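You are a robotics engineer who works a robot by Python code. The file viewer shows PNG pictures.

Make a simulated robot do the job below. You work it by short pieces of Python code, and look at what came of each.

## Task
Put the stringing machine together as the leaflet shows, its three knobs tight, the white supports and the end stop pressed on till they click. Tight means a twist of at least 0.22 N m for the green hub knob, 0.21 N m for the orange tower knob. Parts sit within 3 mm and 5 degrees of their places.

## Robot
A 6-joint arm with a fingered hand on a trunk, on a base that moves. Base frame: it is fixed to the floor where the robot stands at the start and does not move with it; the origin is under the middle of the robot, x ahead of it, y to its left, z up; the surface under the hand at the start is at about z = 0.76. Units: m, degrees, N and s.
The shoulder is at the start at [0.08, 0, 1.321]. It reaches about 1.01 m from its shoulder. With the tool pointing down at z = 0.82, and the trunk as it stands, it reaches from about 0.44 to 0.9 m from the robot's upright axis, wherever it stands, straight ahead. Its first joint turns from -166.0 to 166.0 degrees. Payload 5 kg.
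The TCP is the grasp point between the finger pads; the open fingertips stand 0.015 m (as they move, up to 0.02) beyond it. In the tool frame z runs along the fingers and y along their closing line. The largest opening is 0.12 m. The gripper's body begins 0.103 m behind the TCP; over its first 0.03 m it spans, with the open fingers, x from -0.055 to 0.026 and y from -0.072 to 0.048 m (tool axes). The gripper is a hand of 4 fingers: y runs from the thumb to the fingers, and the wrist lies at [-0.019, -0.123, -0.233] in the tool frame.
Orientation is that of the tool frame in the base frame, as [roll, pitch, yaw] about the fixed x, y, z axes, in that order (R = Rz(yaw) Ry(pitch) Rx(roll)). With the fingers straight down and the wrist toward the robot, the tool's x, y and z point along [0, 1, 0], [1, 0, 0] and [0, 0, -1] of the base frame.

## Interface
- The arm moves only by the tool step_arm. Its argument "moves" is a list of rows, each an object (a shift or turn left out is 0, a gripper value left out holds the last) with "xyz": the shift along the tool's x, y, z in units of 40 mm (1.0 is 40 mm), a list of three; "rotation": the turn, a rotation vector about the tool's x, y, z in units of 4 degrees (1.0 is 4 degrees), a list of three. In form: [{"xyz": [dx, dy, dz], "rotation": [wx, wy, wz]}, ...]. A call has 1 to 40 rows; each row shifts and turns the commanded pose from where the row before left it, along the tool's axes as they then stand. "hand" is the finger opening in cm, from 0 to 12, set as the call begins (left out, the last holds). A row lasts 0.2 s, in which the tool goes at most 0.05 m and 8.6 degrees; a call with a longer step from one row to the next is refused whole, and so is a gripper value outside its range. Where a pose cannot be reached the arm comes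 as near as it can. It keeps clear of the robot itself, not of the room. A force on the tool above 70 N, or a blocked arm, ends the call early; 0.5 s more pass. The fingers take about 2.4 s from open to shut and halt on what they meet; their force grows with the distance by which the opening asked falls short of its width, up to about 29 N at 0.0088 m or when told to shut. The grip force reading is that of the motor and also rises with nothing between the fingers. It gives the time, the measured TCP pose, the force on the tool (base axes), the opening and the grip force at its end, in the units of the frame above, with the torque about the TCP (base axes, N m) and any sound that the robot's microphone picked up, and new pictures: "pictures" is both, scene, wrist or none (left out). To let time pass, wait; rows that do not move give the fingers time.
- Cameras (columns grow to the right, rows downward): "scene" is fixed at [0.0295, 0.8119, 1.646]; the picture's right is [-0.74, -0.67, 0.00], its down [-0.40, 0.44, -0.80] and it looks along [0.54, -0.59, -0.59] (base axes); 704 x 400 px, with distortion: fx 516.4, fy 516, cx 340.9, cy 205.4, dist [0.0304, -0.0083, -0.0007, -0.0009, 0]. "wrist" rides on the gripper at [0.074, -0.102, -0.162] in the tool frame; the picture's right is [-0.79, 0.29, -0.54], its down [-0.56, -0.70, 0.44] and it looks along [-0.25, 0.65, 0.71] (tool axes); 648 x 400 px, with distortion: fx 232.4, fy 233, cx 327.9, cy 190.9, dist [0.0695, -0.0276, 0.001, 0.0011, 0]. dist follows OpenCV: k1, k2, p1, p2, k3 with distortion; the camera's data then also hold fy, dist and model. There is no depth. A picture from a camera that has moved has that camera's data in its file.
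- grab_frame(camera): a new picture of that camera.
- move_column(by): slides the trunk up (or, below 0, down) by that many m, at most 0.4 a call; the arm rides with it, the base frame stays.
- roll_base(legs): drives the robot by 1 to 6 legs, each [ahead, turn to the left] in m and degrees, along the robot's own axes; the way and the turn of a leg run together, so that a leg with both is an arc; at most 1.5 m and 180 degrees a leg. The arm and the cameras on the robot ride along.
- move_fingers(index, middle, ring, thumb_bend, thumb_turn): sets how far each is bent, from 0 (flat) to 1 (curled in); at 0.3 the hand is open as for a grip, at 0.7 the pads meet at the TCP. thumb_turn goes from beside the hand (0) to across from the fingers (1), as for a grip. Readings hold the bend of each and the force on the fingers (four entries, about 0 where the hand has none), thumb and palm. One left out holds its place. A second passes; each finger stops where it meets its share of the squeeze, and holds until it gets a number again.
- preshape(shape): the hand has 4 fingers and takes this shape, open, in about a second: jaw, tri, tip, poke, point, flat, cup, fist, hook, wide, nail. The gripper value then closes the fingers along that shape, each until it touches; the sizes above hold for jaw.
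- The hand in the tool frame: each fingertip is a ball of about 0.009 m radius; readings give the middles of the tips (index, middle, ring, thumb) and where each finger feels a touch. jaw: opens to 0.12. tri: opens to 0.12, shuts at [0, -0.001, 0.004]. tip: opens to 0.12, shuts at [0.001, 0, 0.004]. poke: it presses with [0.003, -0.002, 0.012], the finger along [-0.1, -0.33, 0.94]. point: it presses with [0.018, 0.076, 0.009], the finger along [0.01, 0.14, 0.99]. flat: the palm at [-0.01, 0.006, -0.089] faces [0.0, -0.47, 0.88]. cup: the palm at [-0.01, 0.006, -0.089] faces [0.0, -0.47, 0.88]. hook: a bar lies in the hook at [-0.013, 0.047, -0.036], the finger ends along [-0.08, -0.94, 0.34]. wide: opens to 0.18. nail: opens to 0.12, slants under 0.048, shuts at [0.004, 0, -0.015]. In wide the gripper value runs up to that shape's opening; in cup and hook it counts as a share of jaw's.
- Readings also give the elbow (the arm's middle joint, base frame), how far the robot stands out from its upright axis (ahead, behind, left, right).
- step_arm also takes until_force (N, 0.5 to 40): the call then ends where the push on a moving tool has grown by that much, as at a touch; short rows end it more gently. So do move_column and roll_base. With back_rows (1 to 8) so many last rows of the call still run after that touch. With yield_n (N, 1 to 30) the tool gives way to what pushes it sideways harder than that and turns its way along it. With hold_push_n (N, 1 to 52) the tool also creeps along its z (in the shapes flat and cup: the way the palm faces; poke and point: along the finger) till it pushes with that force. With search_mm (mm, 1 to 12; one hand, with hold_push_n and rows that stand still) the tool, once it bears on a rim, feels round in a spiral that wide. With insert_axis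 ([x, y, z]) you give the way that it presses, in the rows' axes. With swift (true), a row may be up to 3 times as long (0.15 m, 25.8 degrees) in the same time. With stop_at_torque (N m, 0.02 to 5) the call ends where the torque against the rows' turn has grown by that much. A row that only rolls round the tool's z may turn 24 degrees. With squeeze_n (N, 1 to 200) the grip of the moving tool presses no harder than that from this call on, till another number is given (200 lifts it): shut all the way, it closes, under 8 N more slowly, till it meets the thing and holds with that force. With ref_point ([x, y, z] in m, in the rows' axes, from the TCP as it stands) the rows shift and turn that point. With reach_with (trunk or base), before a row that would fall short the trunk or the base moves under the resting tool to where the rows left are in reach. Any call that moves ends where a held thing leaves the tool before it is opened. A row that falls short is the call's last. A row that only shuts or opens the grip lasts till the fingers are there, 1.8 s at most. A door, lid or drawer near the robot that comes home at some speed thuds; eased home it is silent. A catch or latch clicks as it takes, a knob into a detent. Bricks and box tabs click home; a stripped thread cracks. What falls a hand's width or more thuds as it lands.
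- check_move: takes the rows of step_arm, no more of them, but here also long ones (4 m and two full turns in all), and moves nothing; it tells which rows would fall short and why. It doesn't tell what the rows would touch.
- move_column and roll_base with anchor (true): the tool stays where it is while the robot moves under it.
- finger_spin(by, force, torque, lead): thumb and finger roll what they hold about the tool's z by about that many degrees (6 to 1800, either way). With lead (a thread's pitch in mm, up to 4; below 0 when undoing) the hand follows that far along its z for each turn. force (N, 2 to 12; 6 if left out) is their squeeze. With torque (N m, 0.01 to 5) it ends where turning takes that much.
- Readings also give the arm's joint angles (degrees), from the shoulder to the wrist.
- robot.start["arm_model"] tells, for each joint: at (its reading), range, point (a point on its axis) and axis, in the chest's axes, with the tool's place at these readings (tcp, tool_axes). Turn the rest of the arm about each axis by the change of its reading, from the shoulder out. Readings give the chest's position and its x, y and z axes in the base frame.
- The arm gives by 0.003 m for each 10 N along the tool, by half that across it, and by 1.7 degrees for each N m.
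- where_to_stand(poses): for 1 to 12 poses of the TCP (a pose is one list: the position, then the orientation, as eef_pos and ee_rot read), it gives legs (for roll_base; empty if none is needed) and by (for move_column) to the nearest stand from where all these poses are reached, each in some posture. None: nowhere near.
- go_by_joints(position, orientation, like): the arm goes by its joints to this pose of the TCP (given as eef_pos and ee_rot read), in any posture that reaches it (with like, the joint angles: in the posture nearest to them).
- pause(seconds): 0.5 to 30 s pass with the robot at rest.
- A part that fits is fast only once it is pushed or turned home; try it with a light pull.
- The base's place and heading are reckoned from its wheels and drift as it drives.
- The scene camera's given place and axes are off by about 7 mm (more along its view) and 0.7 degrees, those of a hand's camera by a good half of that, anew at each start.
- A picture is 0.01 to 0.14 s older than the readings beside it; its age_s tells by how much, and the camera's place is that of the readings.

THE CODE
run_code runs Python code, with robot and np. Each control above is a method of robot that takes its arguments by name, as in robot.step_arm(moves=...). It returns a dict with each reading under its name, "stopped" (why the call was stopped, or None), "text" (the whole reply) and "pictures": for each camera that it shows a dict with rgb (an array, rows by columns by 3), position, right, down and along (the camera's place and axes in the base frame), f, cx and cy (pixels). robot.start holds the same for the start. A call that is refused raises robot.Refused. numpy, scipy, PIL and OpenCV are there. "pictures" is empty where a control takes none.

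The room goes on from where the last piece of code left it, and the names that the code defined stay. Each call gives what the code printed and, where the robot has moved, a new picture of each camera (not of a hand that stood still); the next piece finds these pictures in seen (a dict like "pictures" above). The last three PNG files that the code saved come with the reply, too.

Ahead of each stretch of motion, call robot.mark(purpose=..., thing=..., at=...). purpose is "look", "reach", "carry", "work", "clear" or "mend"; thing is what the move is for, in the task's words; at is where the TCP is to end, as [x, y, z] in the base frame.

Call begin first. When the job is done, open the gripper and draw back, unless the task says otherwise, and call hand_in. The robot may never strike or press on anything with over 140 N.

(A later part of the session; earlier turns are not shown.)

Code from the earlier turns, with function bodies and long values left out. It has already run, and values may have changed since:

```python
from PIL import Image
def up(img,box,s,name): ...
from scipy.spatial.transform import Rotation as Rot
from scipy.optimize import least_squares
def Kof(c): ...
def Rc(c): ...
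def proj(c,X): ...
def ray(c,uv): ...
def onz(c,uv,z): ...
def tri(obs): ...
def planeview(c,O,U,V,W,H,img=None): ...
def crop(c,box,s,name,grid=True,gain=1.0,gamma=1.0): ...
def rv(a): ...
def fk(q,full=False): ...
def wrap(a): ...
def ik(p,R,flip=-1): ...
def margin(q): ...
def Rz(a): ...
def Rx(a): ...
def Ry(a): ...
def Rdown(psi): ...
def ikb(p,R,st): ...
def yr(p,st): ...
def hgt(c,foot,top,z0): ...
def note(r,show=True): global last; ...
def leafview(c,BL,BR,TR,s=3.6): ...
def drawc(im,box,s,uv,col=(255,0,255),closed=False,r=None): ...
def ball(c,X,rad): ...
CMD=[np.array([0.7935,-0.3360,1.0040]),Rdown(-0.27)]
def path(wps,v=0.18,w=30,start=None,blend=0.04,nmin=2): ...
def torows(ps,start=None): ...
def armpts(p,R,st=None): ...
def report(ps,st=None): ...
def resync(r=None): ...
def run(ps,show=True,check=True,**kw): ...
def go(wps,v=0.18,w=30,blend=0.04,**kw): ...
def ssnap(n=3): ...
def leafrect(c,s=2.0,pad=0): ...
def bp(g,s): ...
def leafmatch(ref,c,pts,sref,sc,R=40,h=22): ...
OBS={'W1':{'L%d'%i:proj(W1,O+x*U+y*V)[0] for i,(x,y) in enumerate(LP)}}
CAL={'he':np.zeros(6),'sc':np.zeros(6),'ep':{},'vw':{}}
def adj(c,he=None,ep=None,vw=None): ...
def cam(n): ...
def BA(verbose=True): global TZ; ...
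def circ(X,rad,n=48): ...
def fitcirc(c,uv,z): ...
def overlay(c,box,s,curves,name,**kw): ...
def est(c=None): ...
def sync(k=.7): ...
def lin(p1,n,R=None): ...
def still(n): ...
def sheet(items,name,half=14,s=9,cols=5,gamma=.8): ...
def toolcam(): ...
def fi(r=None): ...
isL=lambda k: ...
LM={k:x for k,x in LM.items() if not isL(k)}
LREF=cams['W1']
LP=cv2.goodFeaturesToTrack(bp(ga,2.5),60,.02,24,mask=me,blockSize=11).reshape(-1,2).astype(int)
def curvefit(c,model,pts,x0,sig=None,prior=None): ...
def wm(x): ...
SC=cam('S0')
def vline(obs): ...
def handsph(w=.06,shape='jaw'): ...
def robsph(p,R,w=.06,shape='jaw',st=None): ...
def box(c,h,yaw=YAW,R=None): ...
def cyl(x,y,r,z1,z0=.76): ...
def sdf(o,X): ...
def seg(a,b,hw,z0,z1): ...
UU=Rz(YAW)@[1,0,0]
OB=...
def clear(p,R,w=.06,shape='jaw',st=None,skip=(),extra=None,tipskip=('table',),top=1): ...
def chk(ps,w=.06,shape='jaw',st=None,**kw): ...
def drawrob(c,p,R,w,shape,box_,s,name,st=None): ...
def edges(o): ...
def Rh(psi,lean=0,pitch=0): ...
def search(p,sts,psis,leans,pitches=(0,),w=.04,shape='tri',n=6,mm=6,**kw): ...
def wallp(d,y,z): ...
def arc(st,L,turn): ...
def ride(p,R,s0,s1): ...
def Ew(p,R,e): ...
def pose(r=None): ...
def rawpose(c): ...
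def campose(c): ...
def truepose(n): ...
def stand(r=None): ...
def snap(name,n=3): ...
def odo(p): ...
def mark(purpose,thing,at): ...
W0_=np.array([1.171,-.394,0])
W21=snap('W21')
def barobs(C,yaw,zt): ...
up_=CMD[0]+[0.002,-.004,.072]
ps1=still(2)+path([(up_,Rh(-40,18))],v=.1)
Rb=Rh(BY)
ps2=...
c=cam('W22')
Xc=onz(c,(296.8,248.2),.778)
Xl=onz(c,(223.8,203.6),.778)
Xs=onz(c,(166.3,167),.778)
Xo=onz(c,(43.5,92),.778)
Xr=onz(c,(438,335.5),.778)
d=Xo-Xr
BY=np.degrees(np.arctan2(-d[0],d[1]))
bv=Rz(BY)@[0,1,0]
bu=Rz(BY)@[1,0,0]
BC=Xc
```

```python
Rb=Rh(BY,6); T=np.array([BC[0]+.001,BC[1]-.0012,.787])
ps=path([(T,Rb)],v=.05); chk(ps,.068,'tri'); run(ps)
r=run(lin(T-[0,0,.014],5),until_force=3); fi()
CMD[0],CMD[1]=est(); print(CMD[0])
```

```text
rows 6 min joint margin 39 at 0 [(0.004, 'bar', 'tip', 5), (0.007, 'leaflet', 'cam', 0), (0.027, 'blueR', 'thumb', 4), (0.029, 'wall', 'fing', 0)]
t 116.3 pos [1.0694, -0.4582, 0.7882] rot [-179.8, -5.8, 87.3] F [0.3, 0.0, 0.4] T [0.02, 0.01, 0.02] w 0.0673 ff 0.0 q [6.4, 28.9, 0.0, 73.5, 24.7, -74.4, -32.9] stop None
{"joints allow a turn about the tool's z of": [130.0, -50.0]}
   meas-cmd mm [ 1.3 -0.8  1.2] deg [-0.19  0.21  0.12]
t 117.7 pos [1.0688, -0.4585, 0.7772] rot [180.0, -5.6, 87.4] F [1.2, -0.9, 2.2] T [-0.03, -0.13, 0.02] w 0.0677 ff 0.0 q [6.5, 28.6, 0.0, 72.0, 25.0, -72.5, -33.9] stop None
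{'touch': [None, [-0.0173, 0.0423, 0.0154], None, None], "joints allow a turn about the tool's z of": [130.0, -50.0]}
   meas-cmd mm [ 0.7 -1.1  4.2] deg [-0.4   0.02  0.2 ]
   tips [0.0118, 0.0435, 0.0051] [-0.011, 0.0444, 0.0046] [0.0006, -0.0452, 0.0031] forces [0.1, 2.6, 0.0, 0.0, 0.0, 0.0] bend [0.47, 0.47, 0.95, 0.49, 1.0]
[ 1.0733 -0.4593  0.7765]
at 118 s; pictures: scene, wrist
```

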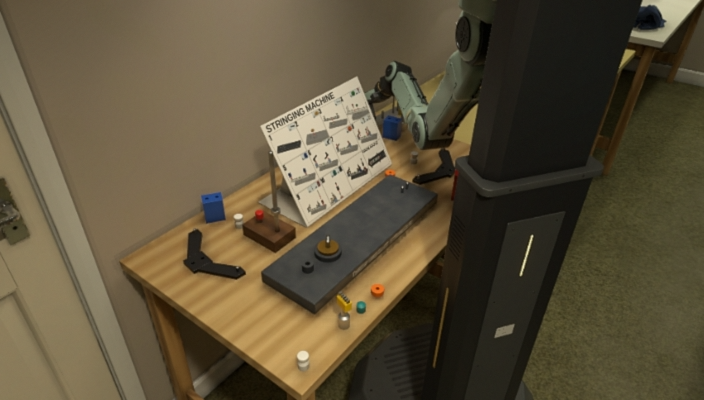

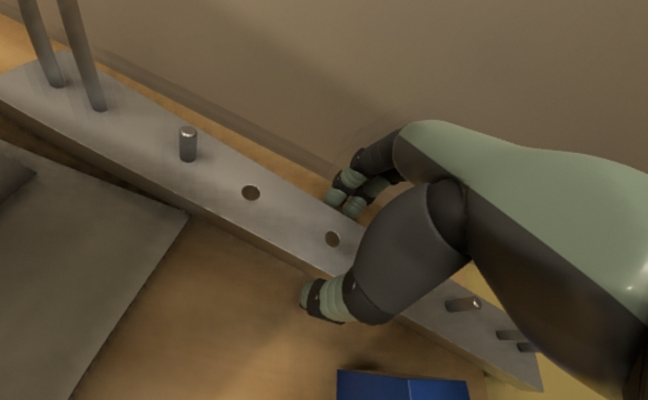

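```python
TC=toolcam(); Wt=snap('tmp'); p,R=campose(Wt); X=onz(cam('tmp'),(332.5,239.3),.778); print('hole in tool',R.T@(X-[0,0,.005]-p))
Rb=CMD[1]@Rx(-.8); T=CMD[0]+[0,.0015,-.0002]
run(lin(T,1,Rb)+[(T,Rb)]*6,hand=0,squeeze_n=200); fi()
```

```text
hole in tool [ 0.0012 -0.0012  0.0031]
t 119.6 pos [1.0695, -0.4577, 0.7756] rot [179.4, -6.0, 87.0] F [3.3, 1.2, 3.7] T [-0.03, -0.07, 0.02] w 0.0461 ff 29.1 q [6.5, 28.2, 0.0, 72.4, 25.4, -72.0, -33.4] stop None
{'mean force': [1.82, -0.07, 2.31], 'touch': [[0.0107, 0.0259, 0.0062], [-0.0123, 0.0272, 0.0051], None, [0.0003, -0.0295, 0.0028]], "joints allow a turn about the tool's z of": [130.0, -50.0]}
   meas-cmd mm [ 0.2 -0.3 -0.7] deg [ 0.43  0.25 -0.4 ]
   tips [0.0108, 0.0323, 0.0051] [-0.0111, 0.0325, 0.0045] [-0.0004, -0.0371, 0.0032] forces [15.0, 14.9, 0.0, 0.0, 26.3, 0.0] bend [0.54, 0.55, 0.99, 0.55, 1.0]
at 120 s; pictures: scene, wrist
```

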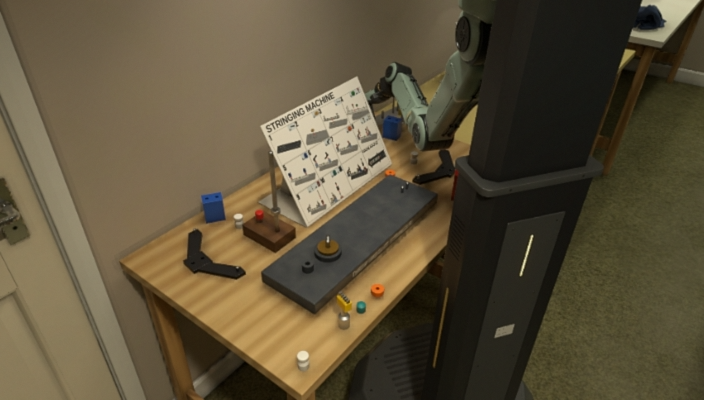

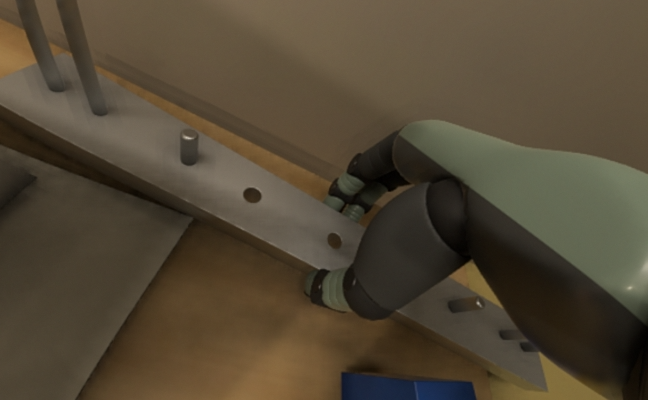

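```python
Wa=snap('tmp')
mark('carry','turntable bar',[.6855,.1222,.84])
p=CMD[0].copy()
run([(p+[0,0,dz],CMD[1]) for dz in(.002,.005,.009,.013,.016,.016,.016,.016)]); fi()
Wb=snap('tmp')
Image.fromarray(np.vstack([crop(x,(0,40,560,400),2,None,gamma=.7) for x in(Wa,Wb)])).save('a.png')
```

```text
t 122.1 pos [1.0681, -0.4578, 0.7909] rot [179.7, -6.0, 86.9] F [-0.1, -0.5, -15.7] T [0.0, -0.01, 0.0] w 0.044 ff 29.1 q [6.5, 28.2, 0.0, 75.0, 25.0, -74.5, -32.3] stop None
{'mean force': [-0.01, 0.29, -15.46], 'touch': [[0.0117, 0.0262, 0.0052], [-0.0118, 0.0254, 0.006], None, [0.0004, -0.0305, 0.004]], "joints allow a turn about the tool's z of": [130.0, -60.0]}
   meas-cmd mm [-1.2 -0.4 -1.4] deg [ 0.44  0.55 -0.47]
   tips [0.0108, 0.0323, 0.0051] [-0.012, 0.032, 0.0049] [0.0001, -0.0371, 0.0036] forces [13.3, 12.6, 0.0, 0.1, 26.0, 0.0] bend [0.55, 0.55, 1.0, 0.55, 1.0]
at 122 s; pictures: scene, wrist, a.png
```

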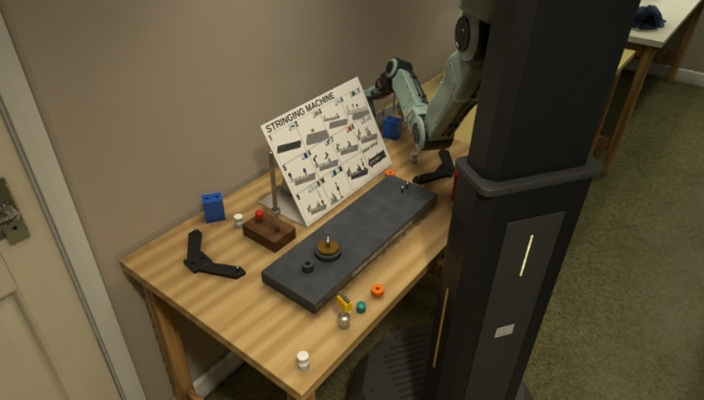

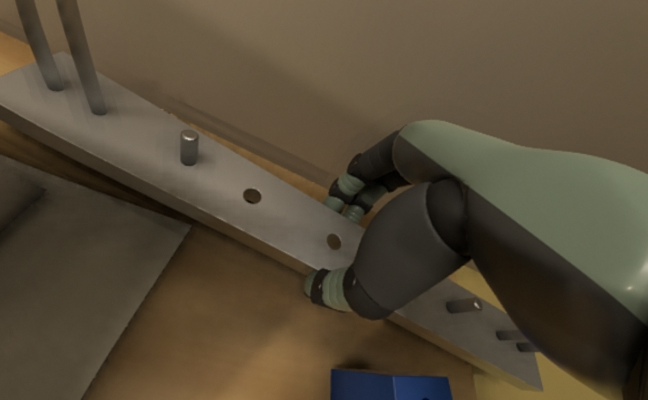

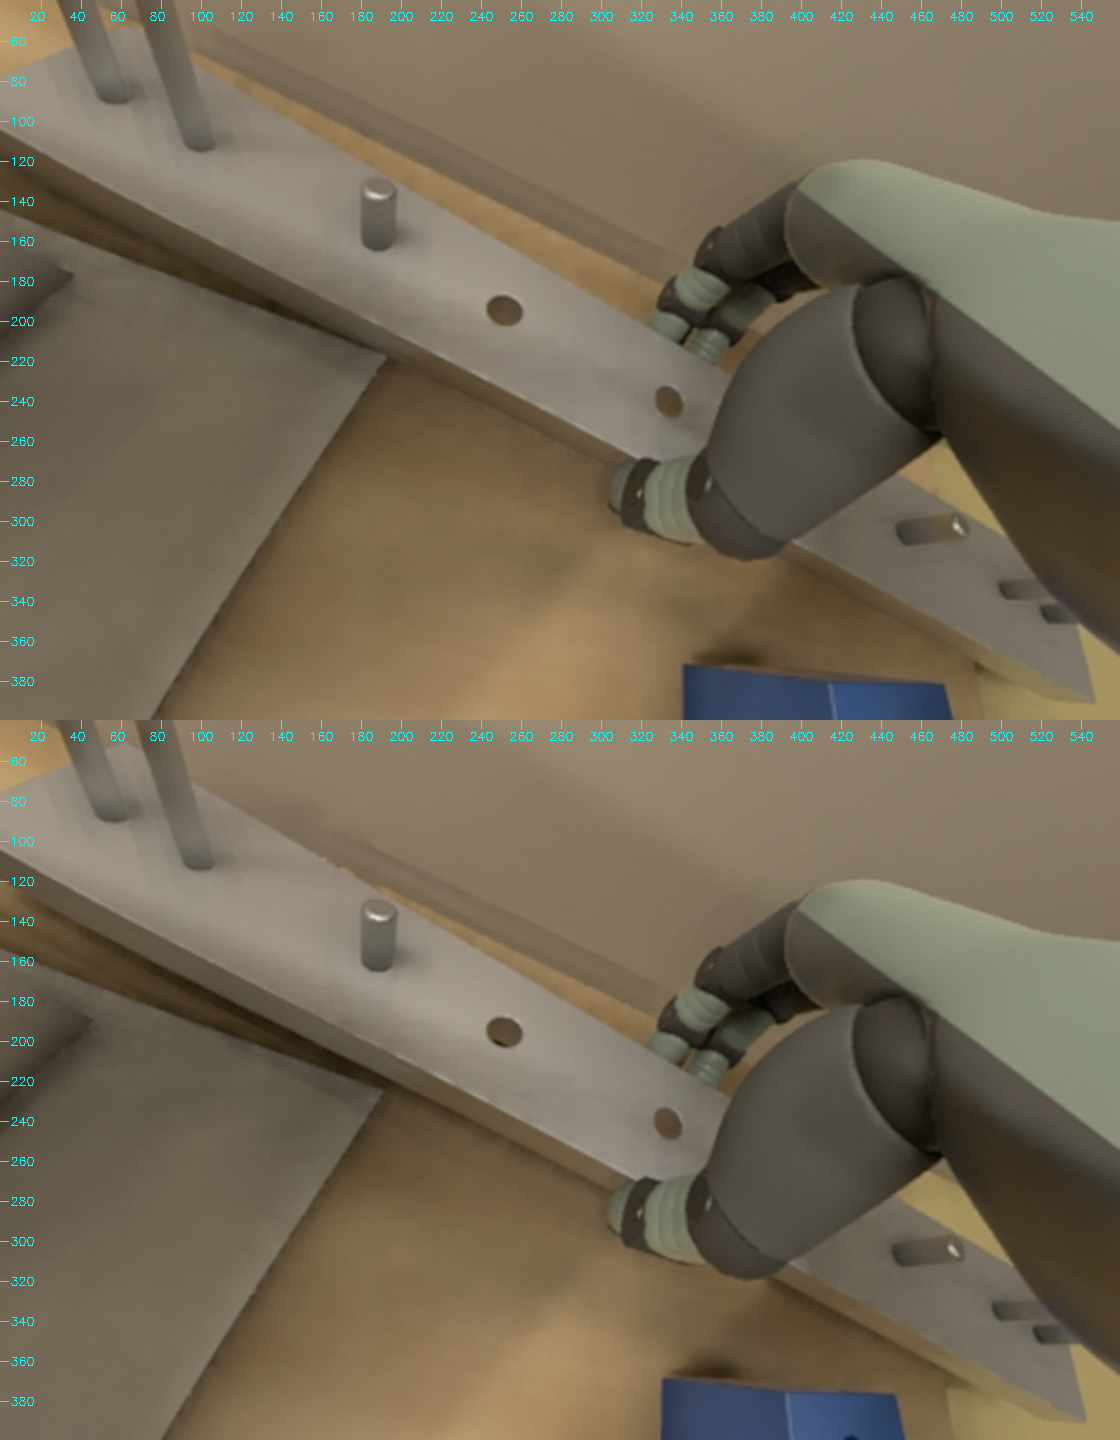

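```python
for k in list(OB):
    if k=='bar' or k[:2] in('bo','bi','bs'): OB.pop(k)
print('other leaflet',onz(SC,[(478,92),(440,81)],.735))
def tryall(st):
    out={}
    for name,p,w,sh,skip,psis,les in[('lockpin',(.91,.148,.828),.04,'tip',('lockpin',),range(-90,91,15),range(-60,46,15)),
        ('blueL',(1.052,.193,.812),.06,'tri',('blueL',),(-31,149,59,-121),range(-60,61,10)),('wBL',(.965,.175,.787),.04,'tri',('wBL','lockpin','blueL'),range(-90,91,15),range(-60,46,15)),
        ('armL',(.929,.337,.777),.06,'tri',('armL1','armL2','blueL'),(-86,94,4),(0,)),('hub',(.6855,.122,.84),.06,'tri',('hub','stud','socket'),(4,),(6,))]:
        best=None
        for cz in(1.25,1.32,1.42,1.52):
            r_=search(p,[(*st,cz)],psis,les,w=w,shape=sh,n=0,skip=skip)
            if r_ and(best is None or r_[0][0]>best[0]): best=r_[0]
        print('  ',name,best)
for st in[(.26,-.07,0),(.30,-.04,20),(.36,-.02,30)]:
    print(st); tryall(st)
```

```text
other leaflet [[ 0.9628 -1.1167  0.735 ]
 [ 1.1478 -1.1073  0.735 ]]
(0.26, -0.07, 0)
   lockpin (0.017, 11, -15, -60, 0, (0.26, -0.07, 0, 1.25), ('block', 'tip'))
   blueL (0.007, 33, -31, -10, 0, (0.26, -0.07, 0, 1.25), ('rod', 'fore'))
   wBL (0.014, 9, -75, 0, 0, (0.26, -0.07, 0, 1.25), ('block', 'tip'))
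   armL (0.058, 38, 4, 0, 0, (0.26, -0.07, 0, 1.25), ('table', 'curl'))
   hub (0.026, 12, 4, 6, 0, (0.26, -0.07, 0, 1.32), ('plate', 'tip'))
(0.3, -0.04, 20)
   lockpin (0.017, 9, -15, -60, 0, (0.3, -0.04, 20, 1.25), ('block', 'tip'))
   blueL (0.009, 24, -31, -10, 0, (0.3, -0.04, 20, 1.25), ('wall', 'fing'))
   wBL (0.014, 11, -75, 0, 0, (0.3, -0.04, 20, 1.32), ('block', 'tip'))
   armL (0.058, 7, -86, 0, 0, (0.3, -0.04, 20, 1.25), ('table', 'curl'))
   hub (0.026, 20, 4, 6, 0, (0.3, -0.04, 20, 1.42), ('plate', 'tip'))
(0.36, -0.02, 30)
   lockpin (0.017, 10, -15, -60, 0, (0.36, -0.02, 30, 1.32), ('block', 'tip'))
   blueL (0.014, 38, -31, 0, 0, (0.36, -0.02, 30, 1.52), ('wall', 'fing'))
   wBL (0.014, 19, -75, 0, 0, (0.36, -0.02, 30, 1.42), ('block', 'tip'))
   armL (0.058, 38, 4, 0, 0, (0.36, -0.02, 30, 1.32), ('table', 'curl'))
   hub (0.026, 15, 4, 6, 0, (0.36, -0.02, 30, 1.42), ('plate', 'tip'))
at 122 s; pictures: none, as the robot has not moved
```

```python
TC=toolcam()
def barfit(obs,x0):
    "obs: {(along,across,height): pixel}; bar frame: x across, y along (left), z up, origin = centre of the top face"
    K=np.array([(k[1],k[0],k[2]) for k in obs]); uv=np.array(list(obs.values()),float)
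    def f(x): return np.r_[((proj(TC,K@(rv(x[3:6])@x0[1]).T+x[:3])-uv)/.6).ravel(),(x[:3]-x0[0])/[.003,.001,.0015],x[3:6]/.02]
    s=least_squares(f,np.r_[x0[0],0,0,0]); return s.x[:3],rv(s.x[3:6])@x0[1],np.round(s.fun*.6,1)
R0=Rh(0,6).T
bo={(0,0,0):(333.2,241.4),(.075,0,0):(251.6,195.7),(.126,0,0):(188.5,159.5),(.186,0,0):(99.5,109.5),(.214,0,0):(56,85),(.126,0,.025):(189,134.3),(-.126,0,0):(450,306.3),(-.186,0,0):(499,334.3),(-.214,0,0):(519.5,346.3)}
BT,BRt,e=barfit(bo,(np.array([0,-.002,-.001]),R0)); print(BT,Rot.from_matrix(BRt@R0.T).as_rotvec(degrees=True),e)
held=np.array([(*(BT+BRt@[a,y,-.009]),.0125) for y in np.linspace(-.228,.228,17) for a in(-.018,.018)]+[(*(BT+BRt@[0,y,z]),.006) for y in(-.214,-.186,.186,.214) for z in(.03,.06,.09)])
Rlev=lambda yaw:Rz(yaw)@BRt.T
print('bar tilt now',Rot.from_matrix(est()[1]@BRt).as_rotvec(degrees=True))
ps=path([((1.078,-.54,.845),Rlev(-2)),((1.06,-.64,.895),Rlev(0)),((.92,-.65,.90),Rlev(0)),((.80,-.62,.90),Rlev(0)),((.775,-.48,.90),Rlev(0))],v=.12,w=10,blend=.04)
chk(ps,.046,'tri',extra=held)
```

```text
[ 0.001  -0.0019 -0.003 ] [1.2001 0.5299 0.0502] [ 0.4 -1.4  0.9 -1.2 -0.5 -0.6  0.1  0.6 -0.5  0.3  0.2  1.1 -0.4  0.2 -0.5  0.4  0.3  0.5  0.2  0.  -0.8  0.6  0.3  0. ]
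bar tilt now [ 0.4876  0.8672 -3.1017]
rows 29 min joint margin 2 at 28 [(0.011, 'leaflet', 'cam', 0), (0.014, 'leafbase', 'held', 0), (0.017, 'prop', 'held', 1), (0.028, 'clampR', 'held', 11)]
at 122 s; pictures: none, as the robot has not moved
```

```python
ps=path([((1.078,-.54,.845),Rlev(-2)),((1.06,-.64,.895),Rlev(0)),((.92,-.65,.90),Rlev(0)),((.82,-.62,.905),Rlev(0)),((.80,-.55,.905),Rlev(0))],v=.12,w=10,blend=.04)
chk(ps,.046,'tri',extra=held)
r=run(ps); fi()
if not r['stopped']:
    Wa=snap('tmp')
    r=note(robot.roll_base(legs=[[-0.147,0]])); fi()
    CAL['ep'][3]=CAL['ep'][2].copy(); EPN=3; CMD[0],CMD[1]=est(); print(stand(),CMD[0])
    W23=snap('W23')
```

```text
rows 25 min joint margin 4 at 24 [(0.011, 'leaflet', 'cam', 0), (0.014, 'leafbase', 'held', 0), (0.017, 'prop', 'held', 1), (0.028, 'clampR', 'held', 11)]
t 127.4 pos [0.7942, -0.5494, 0.9061] rot [179.0, -5.6, 89.6] F [0.2, 0.1, -15.3] T [0.0, -0.04, -0.01] w 0.0439 ff 29.3 q [37.4, 20.7, 0.0, 107.5, 39.8, -110.6, -45.0] stop None
{'touch': [[0.0104, 0.0261, 0.0051], [-0.0122, 0.0258, 0.0046], None, [-0.0016, -0.0297, 0.0039]], "joints allow a turn about the tool's z of": [100.0, -10.0]}
   meas-cmd mm [-1.9  0.5  1.1] deg [ 0.13  0.2  -0.5 ]
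   tips [0.0108, 0.0323, 0.0051] [-0.012, 0.032, 0.0049] [-0.0008, -0.0371, 0.0038] forces [13.1, 12.6, 0.0, 0.1, 25.9, 0.0] bend [0.55, 0.55, 1.0, 0.55, 1.0]
t 129.2 pos [0.6673, -0.4774, 0.9057] rot [179.2, -5.8, 89.5] F [0.5, 1.1, -14.9] T [-0.01, -0.07, 0.0] w 0.044 ff 28.6 q [37.3, 20.8, 0.0, 107.2, 39.7, -110.9, -45.0] stop None
   tips [0.0108, 0.0323, 0.0051] [-0.0102, 0.032, 0.005] [0.0014, -0.0371, 0.0038] forces [13.2, 12.7, 0.0, 0.0, 26.4, 0.0] bend [0.55, 0.55, 1.0, 0.55, 1.0]
(0.2987604951915453, -0.03955453990618347, -30.616296323058393, 1.3204) [ 0.6715 -0.4773  0.9059]
at 129 s; pictures: scene, wrist
```

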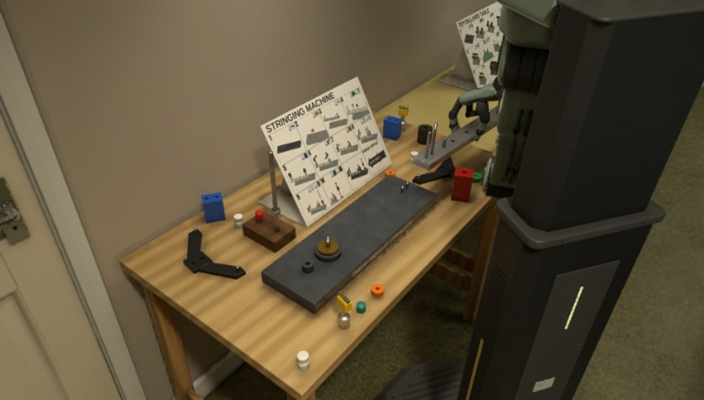

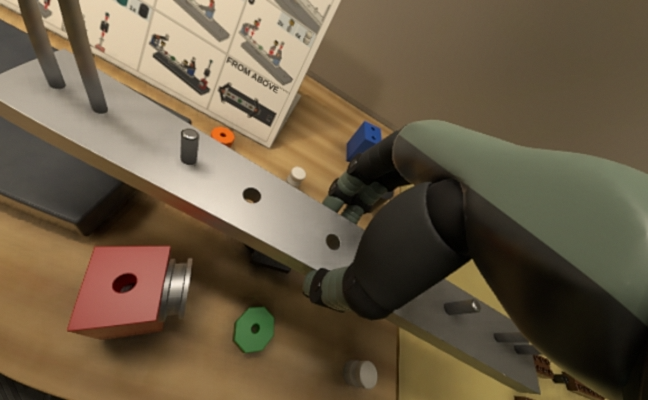

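```python
OBS['W23']=leafmatch(LREF,cam('W23'),LP,1.5,1.5,R=30); print(len(OBS['W23']))
sheet([('W23',k,proj(cam('W23'),LM[k])[0]) for k in('or1','leafBR','wB','redhole','w_r')]+[('W23','green',(255,328.5))],'a.png',half=14,s=7,cols=6)
crop(W23,(55,230,295,370),5,'b.png',gamma=.8)
H=LM['hubtip']; d=LM['socket']-LM['hubfoot']; AY=np.degrees(np.arctan2(-d[0],d[1])); print(AY,np.linalg.norm(d[:2]))
d=LM['pinB']-LM['hubfoot']; print(np.degrees(np.arctan2(d[0],-d[1])))
st=stand(); st2=(*st[:3],st[3]+.1)
ps=path([((.73,-.25,.905),Rlev(2)),((.735,.02,.90),Rlev(3.7)),((.73,.11,.895),Rlev(3.7))],v=.14); chk(ps,.046,'tri',st2,extra=held)
```

```text
25
3.8133699171486635 0.07442281636461127
3.4569029381857557
rows 24 min joint margin 15 at 16 [(0.024, 'stud', 'held', 22), (0.042, 'red', 'held', 0), (0.05, 'rod', 'fing', 23), (0.057, 'hub', 'held', 22)]
at 129 s; pictures: a.png, b.png
```

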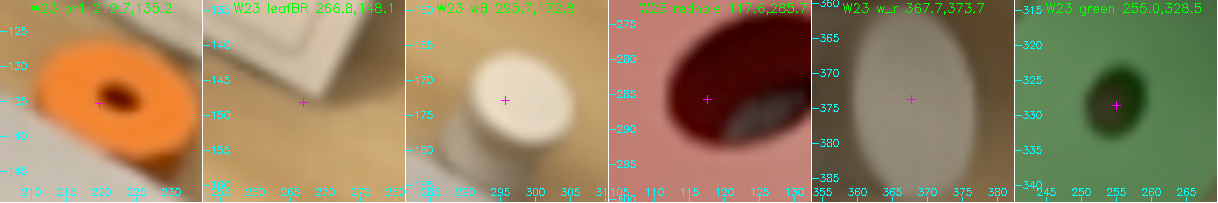

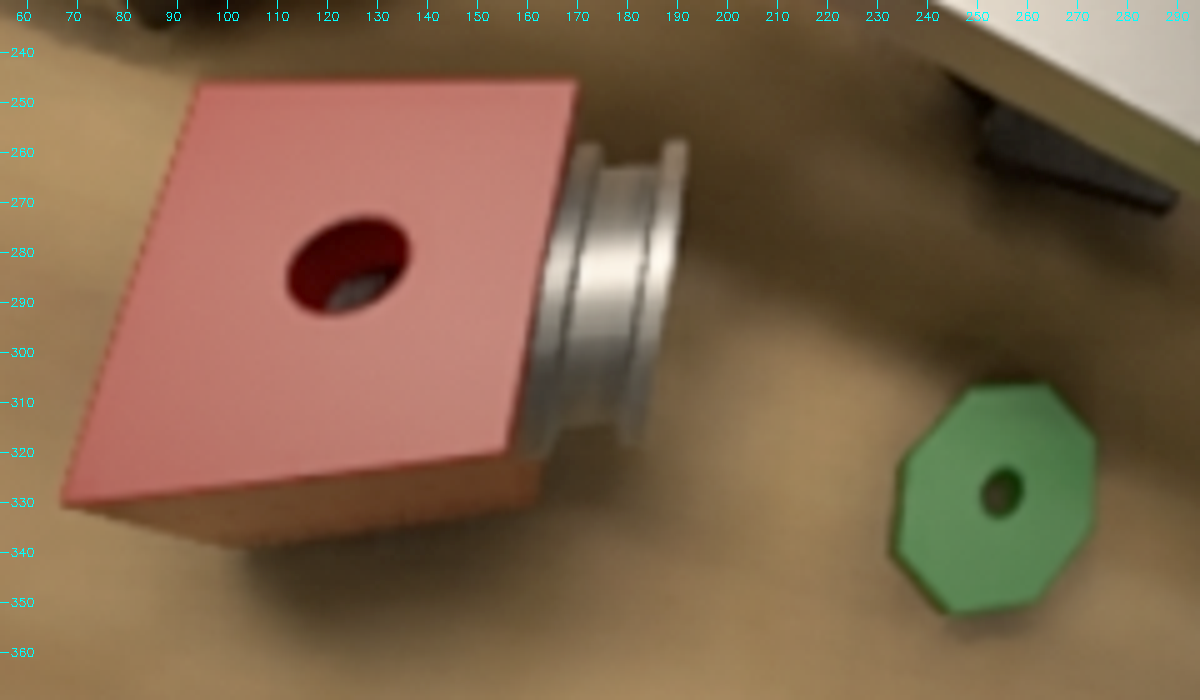

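```python
OBS['W23'].update({'or1':(222.6,134.4),'leafBR':(269,147.6),'wB':(298.2,172.6),'redhole':(124.2,282.6),'green':(254.9,328.1)})
OBS['S0']['green']=(475,175)
BA(False); print(CAL['he'][:3]*1e3,np.degrees(CAL['he'][3:]),CAL['ep'],LM['green'],LM['redhole'])
r=note(robot.move_column(by=0.1,anchor=True)); fi(); CMD[0],CMD[1]=est(); print(stand())
ps=path([((.73,-.25,.905),Rlev(2)),((.735,.02,.90),Rlev(3.7)),((.73,.11,.895),Rlev(3.7))],v=.14); chk(ps,.046,'tri',extra=held)
run(ps); fi()
W24=snap('W24'); print(sync())
```

```text
[-3.378  -1.5392  3.0915] [-0.5223 -0.2141  0.2536] {0: array([-0.0068, -0.0025, -0.004 ]), 2: array([ 0.0046, -0.0002, -0.0007]), 3: array([0.0011, 0.0022, 0.001 ])} [ 0.6087 -0.4669  0.781 ] [ 0.5937 -0.3572  0.8512]
t 131.2 pos [0.6674, -0.4767, 0.903] rot [179.1, -5.9, 89.5] F [-0.2, 0.9, -14.7] T [-0.03, -0.04, -0.01] w 0.044 ff 28.8 q [37.3, 15.2, 0.0, 97.7, 37.2, -98.9, -54.7] stop None
   tips [0.0108, 0.0323, 0.0051] [-0.0102, 0.032, 0.005] [-0.0006, -0.0365, 0.0032] forces [13.5, 12.7, 0.0, 0.0, 26.3, 0.0] bend [0.55, 0.55, 1.0, 0.55, 1.0]
(0.296828157633011, -0.03960958006822087, -30.50763450093472, 1.4207)
rows 24 min joint margin 15 at 16 [(0.024, 'stud', 'held', 22), (0.04, 'red', 'held', 0), (0.05, 'rod', 'fing', 23), (0.057, 'hub', 'held', 22)]
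would fall short: row 17, 18, 19, 20, 21, 22, 23, 24 (row 17: the arm would meet the robot's body; short by 0.029 m and 0.0 degrees; another posture of the arm reaches the last pose; with reach_with the robot looks for a place from which the rows are in reach)
fingertips at the last pose, as now bent (base frame): [[0.76, 0.122, 0.89], [0.762, 0.1, 0.888], [0.725, 0.068, 0.968], [0.692, 0.106, 0.889]]
Traceback (most recent call last):
  File "code81", line 7, in <module>
    run(ps); fi()
    ~~~^^^^
  File "code11", line 46, in run
    if 'every row is in reach' not in c['text']: print(c['text']); raise RuntimeError('reach')
                                                                   ^^^^^^^^^^^^^^^^^^^^^^^^^^^
RuntimeError: reach
at 131 s; pictures: scene, wrist
```

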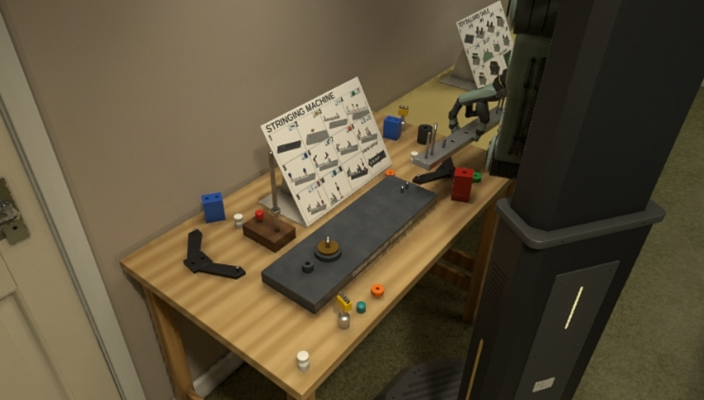

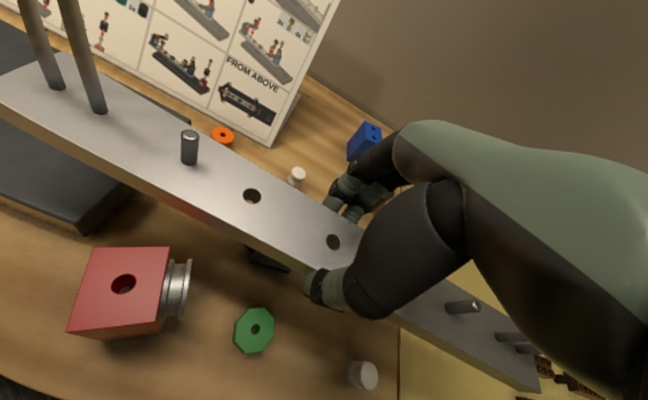

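```python
st=stand()
for i in range(13,19):
    q=ikb(*ps[i],st); _,_,pts,ax=fk(q,True); print(i+1,q.round(1),pts[2].round(3))
def body(q):
    _,_,pts,ax=fk(q,True); e=pts[2]
    return min(e[0]+s*.055*ax[2][0] for s in(-1,1))
print([round(body(ikb(*ps[i],st)),3) for i in range(13,19)])
```

```text
14 [ -8.3 -14.2 130.1  19.4 -82.3 -19.9] [ 0.018 -0.009 -0.404]
15 [-14.1 -15.5 131.   16.3 -80.4 -15.1] [ 0.01  -0.017 -0.403]
16 [-20.2 -16.4 131.6  12.8 -78.7  -9.9] [ 0.007 -0.027 -0.401]
17 [-26.6 -16.9 131.9   9.  -77.5  -4.3] [ 0.007 -0.036 -0.401]
18 [-33.  -16.8 131.8   5.1 -76.7   1.4] [ 0.012 -0.044 -0.401]
19 [-39.3 -16.4 131.3   1.1 -76.4   7.2] [ 0.02  -0.049 -0.401]
[np.float64(0.01), np.float64(-0.003), np.float64(-0.012), np.float64(-0.017), np.float64(-0.018), np.float64(-0.015)]
at 131 s; pictures: none, as the robot has not moved
```

```python
_margin=margin
def margin(q):
    if q is None: return -99
    return min(_margin(q),(body(q)+.013)*300,(q[2]-18))
AY=3.7; av=Rz(AY)@[0,1,0]; au=Rz(AY)@[1,0,0]; HUB=np.array([*((LM['hubtip']+LM['hubfoot'])[:2]/2),0])
def A_(al,ac,z): return HUB+al*av+ac*au+[0,0,z]
def rng(p,st,le=0):
    ok=[a for a in range(-180,180,5) if margin(ikb(p,Rh(a,le),st))>2]
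    if not ok: return '-'
    out=[];s=ok[0]
    for a,b in zip(ok,ok[1:]+[999]):
        if b-a>5: out.append('%d..%d'%(s,a)); s=b
    return ','.join(out)
locs={'hub':A_(0,0,.835),'hubhi':A_(0,0,.89),'tL':A_(.2,0,.89),'tLhi':A_(.2,0,1.0),'tR':A_(-.2,0,.89),'tRhi':A_(-.2,0,1.0),'green':(.609,-.467,.775),'lock':(.91,.148,.83),'blueL':(1.052,.193,.815),'blueR':(.972,-.52,.815)}
for xy in[(.297,-.04,-30.5),(.253,-.014,-30.5),(.21,.011,-30.5),(.21,-.04,0),(.25,-.04,10)]:
    for cz in(1.32,1.42,1.52): print(xy,cz,{k:rng(p,(*xy,cz)) for k,p in locs.items()})
```

```text
(0.297, -0.04, -30.5) 1.32 {'hub': '-30..95', 'hubhi': '-15..80', 'tL': '-10..120', 'tLhi': '-', 'tR': '-45..-40,25..45', 'tRhi': '-', 'green': '-140..30', 'lock': '-70..130', 'blueL': '-50..75', 'blueR': '-105..15'}
(0.297, -0.04, -30.5) 1.42 {'hub': '-55..20,50..120', 'hubhi': '-40..105', 'tL': '-35..145', 'tLhi': '-5..115', 'tR': '-70..-55,35..70', 'tRhi': '30..40', 'green': '-175..75', 'lock': '-100..130', 'blueL': '-25..50', 'blueR': '-75..-15'}
(0.297, -0.04, -30.5) 1.52 {'hub': '-85..20,50..160', 'hubhi': '-65..15,55..135', 'tL': '-180..-140,-110..-110,-75..175', 'tLhi': '-30..140', 'tR': '-95..-60,40..100', 'tRhi': '-70..-55,30..70', 'green': '-180..60,165..175', 'lock': '-70..95', 'blueL': '-', 'blueR': '-'}
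(0.253, -0.014, -30.5) 1.32 {'hub': '-40..90', 'hubhi': '-25..75', 'tL': '-15..115', 'tLhi': '-', 'tR': '-50..45', 'tRhi': '-', 'green': '-145..40', 'lock': '-115..-115,-85..135', 'blueL': '-40..60', 'blueR': '-75..-15'}
(0.253, -0.014, -30.5) 1.42 {'hub': '-60..120', 'hubhi': '-50..105', 'tL': '-40..140', 'tLhi': '-15..110', 'tR': '-75..-30,0..70', 'tRhi': '-50..40', 'green': '-180..105,140..175', 'lock': '-90..110', 'blueL': '0..20', 'blueR': '-'}
(0.253, -0.014, -30.5) 1.52 {'hub': '-100..165', 'hubhi': '-75..135', 'tL': '-180..-160,-115..175', 'tLhi': '-40..140', 'tR': '-100..-45,15..100', 'tRhi': '-75..-25,-5..70', 'green': '-165..40', 'lock': '-60..80', 'blueL': '-', 'blueR': '-'}
(0.21, 0.011, -30.5) 1.32 {'hub': '-45..90', 'hubhi': '-30..75', 'tL': '-25..110', 'tLhi': '30..60', 'tR': '-60..45', 'tRhi': '-', 'green': '-150..60', 'lock': '-100..110', 'blueL': '-20..35', 'blueR': '-'}
(0.21, 0.011, -30.5) 1.42 {'hub': '-70..115', 'hubhi': '-55..100', 'tL': '-45..140', 'tLhi': '-20..110', 'tR': '-85..75', 'tRhi': '-55..40', 'green': '-180..60,175..175', 'lock': '-75..90', 'blueL': '-', 'blueR': '-'}
(0.21, 0.011, -30.5) 1.52 {'hub': '-180..-170,-120..175', 'hubhi': '-85..135', 'tL': '-110..175', 'tLhi': '-45..135', 'tR': '-110..105', 'tRhi': '-80..70', 'green': '-140..20', 'lock': '-45..60', 'blueL': '-', 'blueR': '-'}
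(0.21, -0.04, 0) 1.32 {'hub': '-45..90', 'hubhi': '-30..75', 'tL': '-20..115', 'tLhi': '30..60', 'tR': '-55..45', 'tRhi': '-', 'green': '-150..55', 'lock': '-100..115', 'blueL': '-25..40', 'blueR': '-'}
(0.21, -0.04, 0) 1.42 {'hub': '-70..120', 'hubhi': '-55..105', 'tL': '-45..140', 'tLhi': '-20..110', 'tR': '-80..75', 'tRhi': '-50..40', 'green': '-180..70,165..175', 'lock': '-80..95', 'blueL': '-', 'blueR': '-'}
(0.21, -0.04, 0) 1.52 {'hub': '-180..-180,-110..175', 'hubhi': '-80..135', 'tL': '-180..-180,-110..175', 'tLhi': '-45..140', 'tR': '-105..105', 'tRhi': '-80..70', 'green': '-150..25', 'lock': '-50..65', 'blueL': '-', 'blueR': '-'}
(0.25, -0.04, 10) 1.32 {'hub': '-40..85', 'hubhi': '-25..70', 'tL': '-15..110', 'tLhi': '-', 'tR': '-55..40', 'tRhi': '-', 'green': '-150..45', 'lock': '-80..145', 'blueL': '-50..65', 'blueR': '-65..-25'}
(0.25, -0.04, 10) 1.42 {'hub': '-65..0,20..115', 'hubhi': '-50..100', 'tL': '-40..135', 'tLhi': '-10..105', 'tR': '-80..-30,0..65', 'tRhi': '-50..35', 'green': '-180..75,155..175', 'lock': '-100..115', 'blueL': '-20..35', 'blueR': '-'}
(0.25, -0.04, 10) 1.52 {'hub': '-95..0,20..155', 'hubhi': '-75..-5,25..125', 'tL': '-180..-170,-70..175', 'tLhi': '-35..130', 'tR': '-105..-40,15..95', 'tRhi': '-80..-20,-5..65', 'green': '-160..25', 'lock': '-70..85', 'blueL': '-', 'blueR': '-'}
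at 131 s; pictures: none, as the robot has not moved
```

```python
def roll(legs,**kw):
    global EPN
    r=note(robot.roll_base(legs=legs,**kw)); e=max(CAL['ep'].keys()|{EPN})+1; CAL['ep'][e]=CAL['ep'].get(EPN,np.zeros(3)).copy(); EPN=e
    CMD[0],CMD[1]=est(); print('epoch',EPN,np.round(stand(),3),CMD[0]); return r
roll([[-0.06,0]]); fi()
ps=path([((.70,-.25,.905),Rlev(2)),((.735,.02,.90),Rlev(3.7)),((.73,.11,.895),Rlev(3.7))],v=.14); chk(ps,.046,'tri',extra=held)
run(ps); fi()
W24=snap('W24'); print(sync())
```

```text
t 132.6 pos [0.616, -0.4467, 0.9076] rot [179.1, -5.8, 89.5] F [-0.6, 0.1, -14.9] T [-0.01, -0.05, -0.04] w 0.044 ff 28.8 q [37.4, 15.2, 0.0, 97.7, 37.2, -99.0, -54.7] stop None
epoch 4 [  0.244  -0.009 -30.515   1.421] [ 0.6167 -0.4444  0.9059]
   tips [0.0108, 0.0323, 0.0051] [-0.0102, 0.032, 0.005] [-0.0006, -0.0365, 0.0032] forces [13.5, 12.4, 0.0, 0.0, 26.5, 0.1] bend [0.55, 0.55, 1.0, 0.55, 1.0]
rows 24 min joint margin 12 at 19 [(0.024, 'stud', 'held', 22), (0.036, 'red', 'held', 2), (0.05, 'rod', 'fing', 23), (0.057, 'hub', 'held', 22)]
t 137.9 pos [0.7324, 0.1091, 0.895] rot [179.1, -5.7, 93.6] F [-0.3, 0.9, -15.9] T [0.02, -0.02, -0.01] w 0.0431 ff 29.1 q [-51.0, -6.8, 0.0, 122.3, -6.1, -77.6, 18.0] stop None
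{'touch': [[0.0112, 0.0261, 0.005], [-0.0125, 0.0257, 0.0042], None, [-0.0002, -0.0305, 0.004]], "joints allow a turn about the tool's z of": [70.0, -110.0]}
   meas-cmd mm [3.4 1.3 0. ] deg [ 0.21  0.32 -0.06]
   tips [0.0106, 0.0316, 0.0044] [-0.0125, 0.0317, 0.0056] [-0.0006, -0.0365, 0.0032] forces [13.6, 13.1, 0.1, 0.0, 26.8, 0.0] bend [0.55, 0.55, 1.0, 0.55, 1.0]
[ 3.6  0.6 -0.8]
at 138 s; pictures: scene, wrist
```

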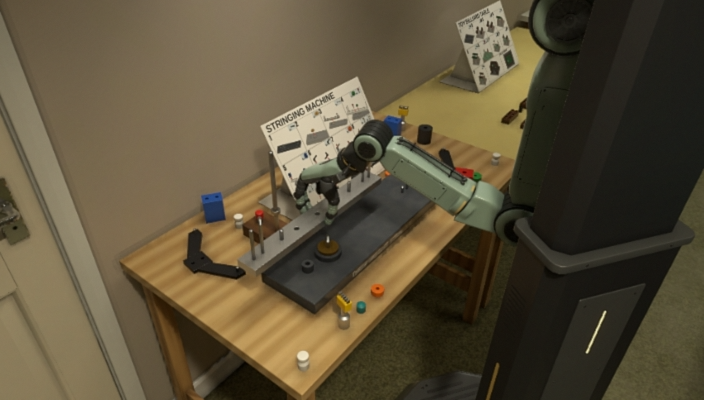

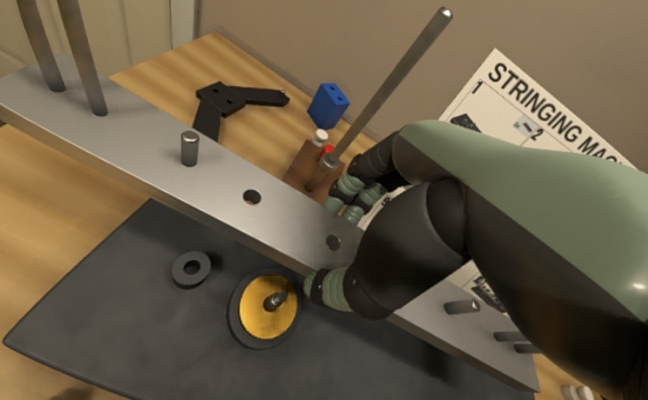

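```python
ks=['socket','hubtip','aLh1','aLh2','aLp2','leafTL','rodtop','baseFL','blueLt1']
def bpt(k): return BT+BRt@[k[1],k[0],k[2]]
sheet([('W24',k,proj(cam('W24'),LM[k])[0]) for k in ks]+[('W24',str(k[0]),proj(TC,bpt(k))[0]) for k in bo],'a.png',half=13,s=8,cols=6,gamma=.65)
crop(W24,(160,230,320,360),7,'b.png',gamma=.6);
```

```text
at 138 s; pictures: a.png, b.png
```

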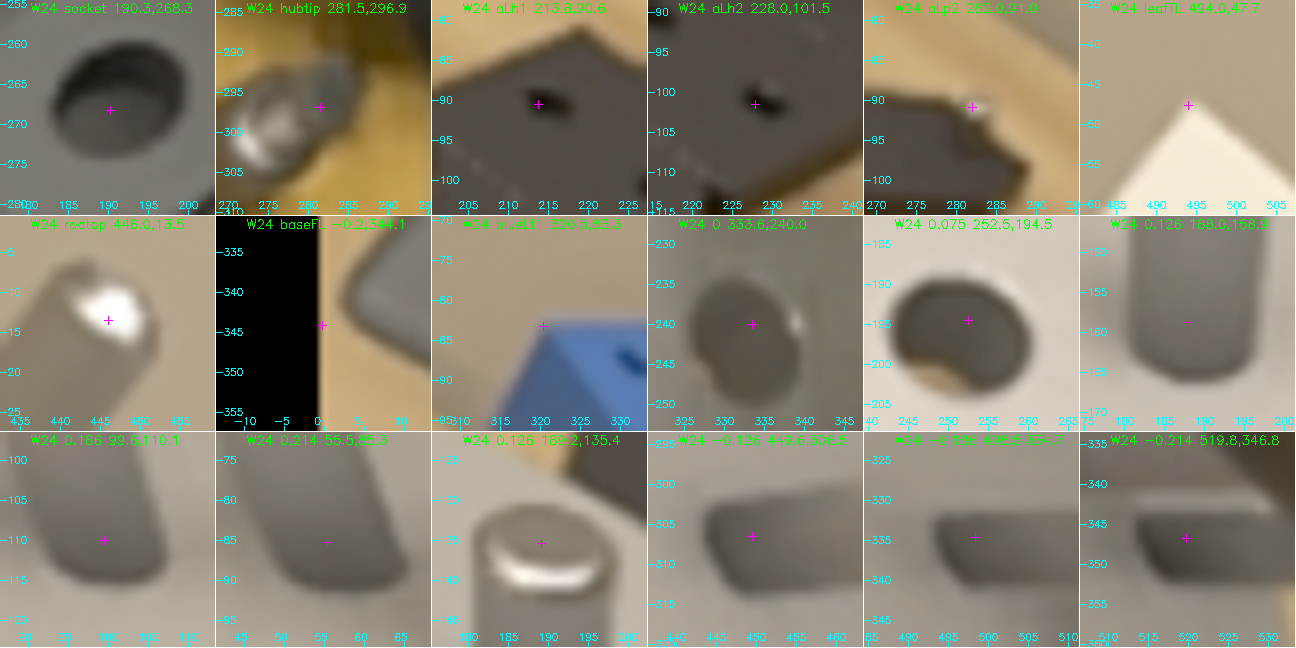

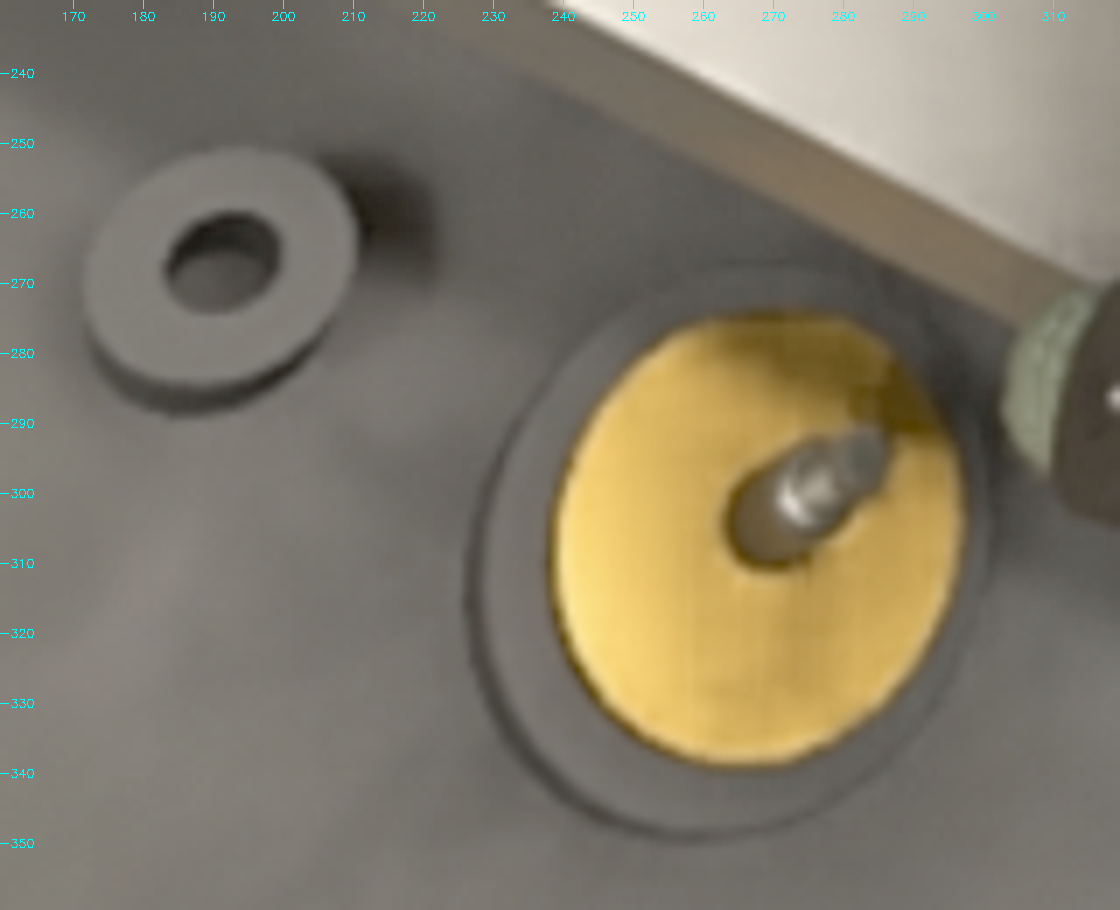

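```python
OBS['W24']={'socket':(191.2,267),'hubtip':(283,294.6),'aLh1':(215,90.3),'aLh2':(229,101.3),'aLp2':(282.5,90.6),'leafTL':(494.6,47.2),'rodtop':(446.5,12.3),'baseFL':(1.7,341),'blueLt1':(321,82.6)}
OBS['W24'].update(leafmatch(LREF,cam('W24'),LP,1.5,1.5,R=20))
BA(False); print(CAL['he'][:3]*1e3,np.degrees(CAL['he'][3:]),CAL['ep'][4],LM['hubtip'],LM['hubfoot'],LM['socket'])
print([(k,(proj(cam('W24'),LM[k])[0]-v).round(1)) for k,v in OBS['W24'].items()])
print('washer',fitcirc(cam('W24'),[(270,274),(297.3,303),(265,339),(238.8,307),(248,285),(290,283),(288,327),(245,330)],.8195))
TC=toolcam()
def barfit(obs,x0):
    K=np.array([(k[1],k[0],k[2]) for k in obs]); uv=np.array([v[:2] for v in obs.values()],float); sg=np.array([v[2] for v in obs.values()])
    def f(x): return np.r_[((proj(TC,K@(rv(x[3:6])@x0[1]).T+x[:3])-uv)/sg[:,None]).ravel(),(x[:3]-x0[0])/[.003,.0008,.002],x[3:6]/.02]
    s=least_squares(f,np.r_[x0[0],0,0,0]); return s.x[:3],rv(s.x[3:6])@x0[1],np.round(s.fun[:2*len(K)]*np.repeat(sg,2),1)
bo={(0,0,0):(332.6,242.1,.3),(.075,0,0):(251.5,196.6,.3),(.126,0,0):(188.6,160,1),(.186,0,0):(99.5,109.5,1.5),(.214,0,0):(57,85.5,1.5),(.126,0,.025):(189.6,136,1),(-.126,0,0):(450,308,1),(-.186,0,0):(498,337,1),(-.214,0,0):(518,348,1)}
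BT,BRt,e=barfit(bo,(np.array([0,-.0022,-.001]),R0)); print(BT,Rot.from_matrix(BRt@R0.T).as_rotvec(degrees=True),e)
p,R=truepose('W24'); print('bar',p+R@BT,Rot.from_matrix(R@BRt).as_rotvec(degrees=True))
```

```text
[-3.3463 -1.5314  3.092 ] [-0.5208 -0.2212  0.2662] [-0.0001  0.0021  0.0026] [0.6851 0.1217 0.8596] [0.6854 0.122  0.8154] [0.6801 0.1961 0.8215]
[('socket', array([ 0.3, -0.3])), ('hubtip', array([-0.3,  0.1])), ('aLh1', array([-0.1, -0.1])), ('aLh2', array([-0.1, -0.2])), ('aLp2', array([0.2, 0. ])), ('leafTL', array([-0.1, -0. ])), ('rodtop', array([0. , 0.1])), ('baseFL', array([-0. ,  0.1])), ('blueLt1', array([0. , 0.2]))]
washer (array([0.6847, 0.1204, 0.8195]), np.float64(0.02672619470739584), np.float64(0.0003172274024720747))
[ 0.0006 -0.003  -0.0017] [1.1617 0.6604 0.2266] [ 0.1 -0.2  0.3 -0.4 -1.1  0.5  0.1  2.2 -1.4  1.3 -0.8  1.4 -1.6  0.7 -0.8 -0.   0.5  1.2]
bar [0.7292 0.1102 0.895 ] [0.2701 0.2277 3.5393]
at 138 s; pictures: none, as the robot has not moved
```

```python
AY=3.8; av=Rz(AY)@[0,1,0]; au=Rz(AY)@[1,0,0]; HUB=np.array([.6851,.1217,0])
CMD[0],CMD[1]=p,R
Rb=Rlev(AY); tcp=lambda z:np.array([HUB[0],HUB[1],z])-Rb@BT
mark('carry','turntable bar',tcp(.841))
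go([(tcp(.890),Rb)],v=.07); print(sync(.6))
W25=snap('W25')
r=run(lin(tcp(.884),2,Rb)+[(tcp(.884-.003*k),Rb) for k in range(1,17)],until_force=5); fi()
p,R=est(); print('bar',p+R@BT)
```

```text
t 140.1 pos [0.6897, 0.1185, 0.8885] rot [178.7, -5.2, 94.2] F [-1.0, -1.4, -15.6] T [0.01, -0.02, -0.01] w 0.0431 ff 28.8 q [-56.2, -12.5, 0.0, 126.3, -9.5, -76.3, 22.4] stop None
{'touch': [[0.0113, 0.0256, 0.0047], [-0.0121, 0.0257, 0.0048], None, [0.0004, -0.0299, 0.0044]], "joints allow a turn about the tool's z of": [60.0, -110.0]}
   meas-cmd mm [ 1.  -1.   0.1] deg [-0.13 -0.13  0.32]
[-0.1 -0.3 -0.2]
t 143.0 pos [0.6886, 0.12, 0.8588] rot [178.7, -5.2, 93.6] F [-0.2, 1.8, -15.8] T [0.02, 0.0, -0.04] w 0.0431 ff 28.8 q [-56.6, -13.5, 0.0, 122.2, -10.3, -71.4, 24.2] stop stopped in row 12: the force on the tool changed by as much as was asked; the commanded pose now lies on the row's line, as far along as the tool got
{'touch': [[0.0108, 0.0263, 0.0044], [-0.0121, 0.0263, 0.0049], None, [0.0009, -0.0308, 0.0045]], "joints allow a turn about the tool's z of": [70.0, -110.0], 'stopped in row 12': "the force on the tool changed by as much as was asked; the commanded pose now lies on the row's line, as far along as the tool got"}
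   tips [0.0106, 0.0316, 0.0044] [-0.0125, 0.0317, 0.0056] [-0.0006, -0.0365, 0.0032] forces [14.0, 12.7, 0.0, 0.0, 27.1, 0.0] bend [0.55, 0.55, 1.0, 0.55, 1.0]
bar [0.6846 0.1223 0.8604]
at 143 s; pictures: scene, wrist
```

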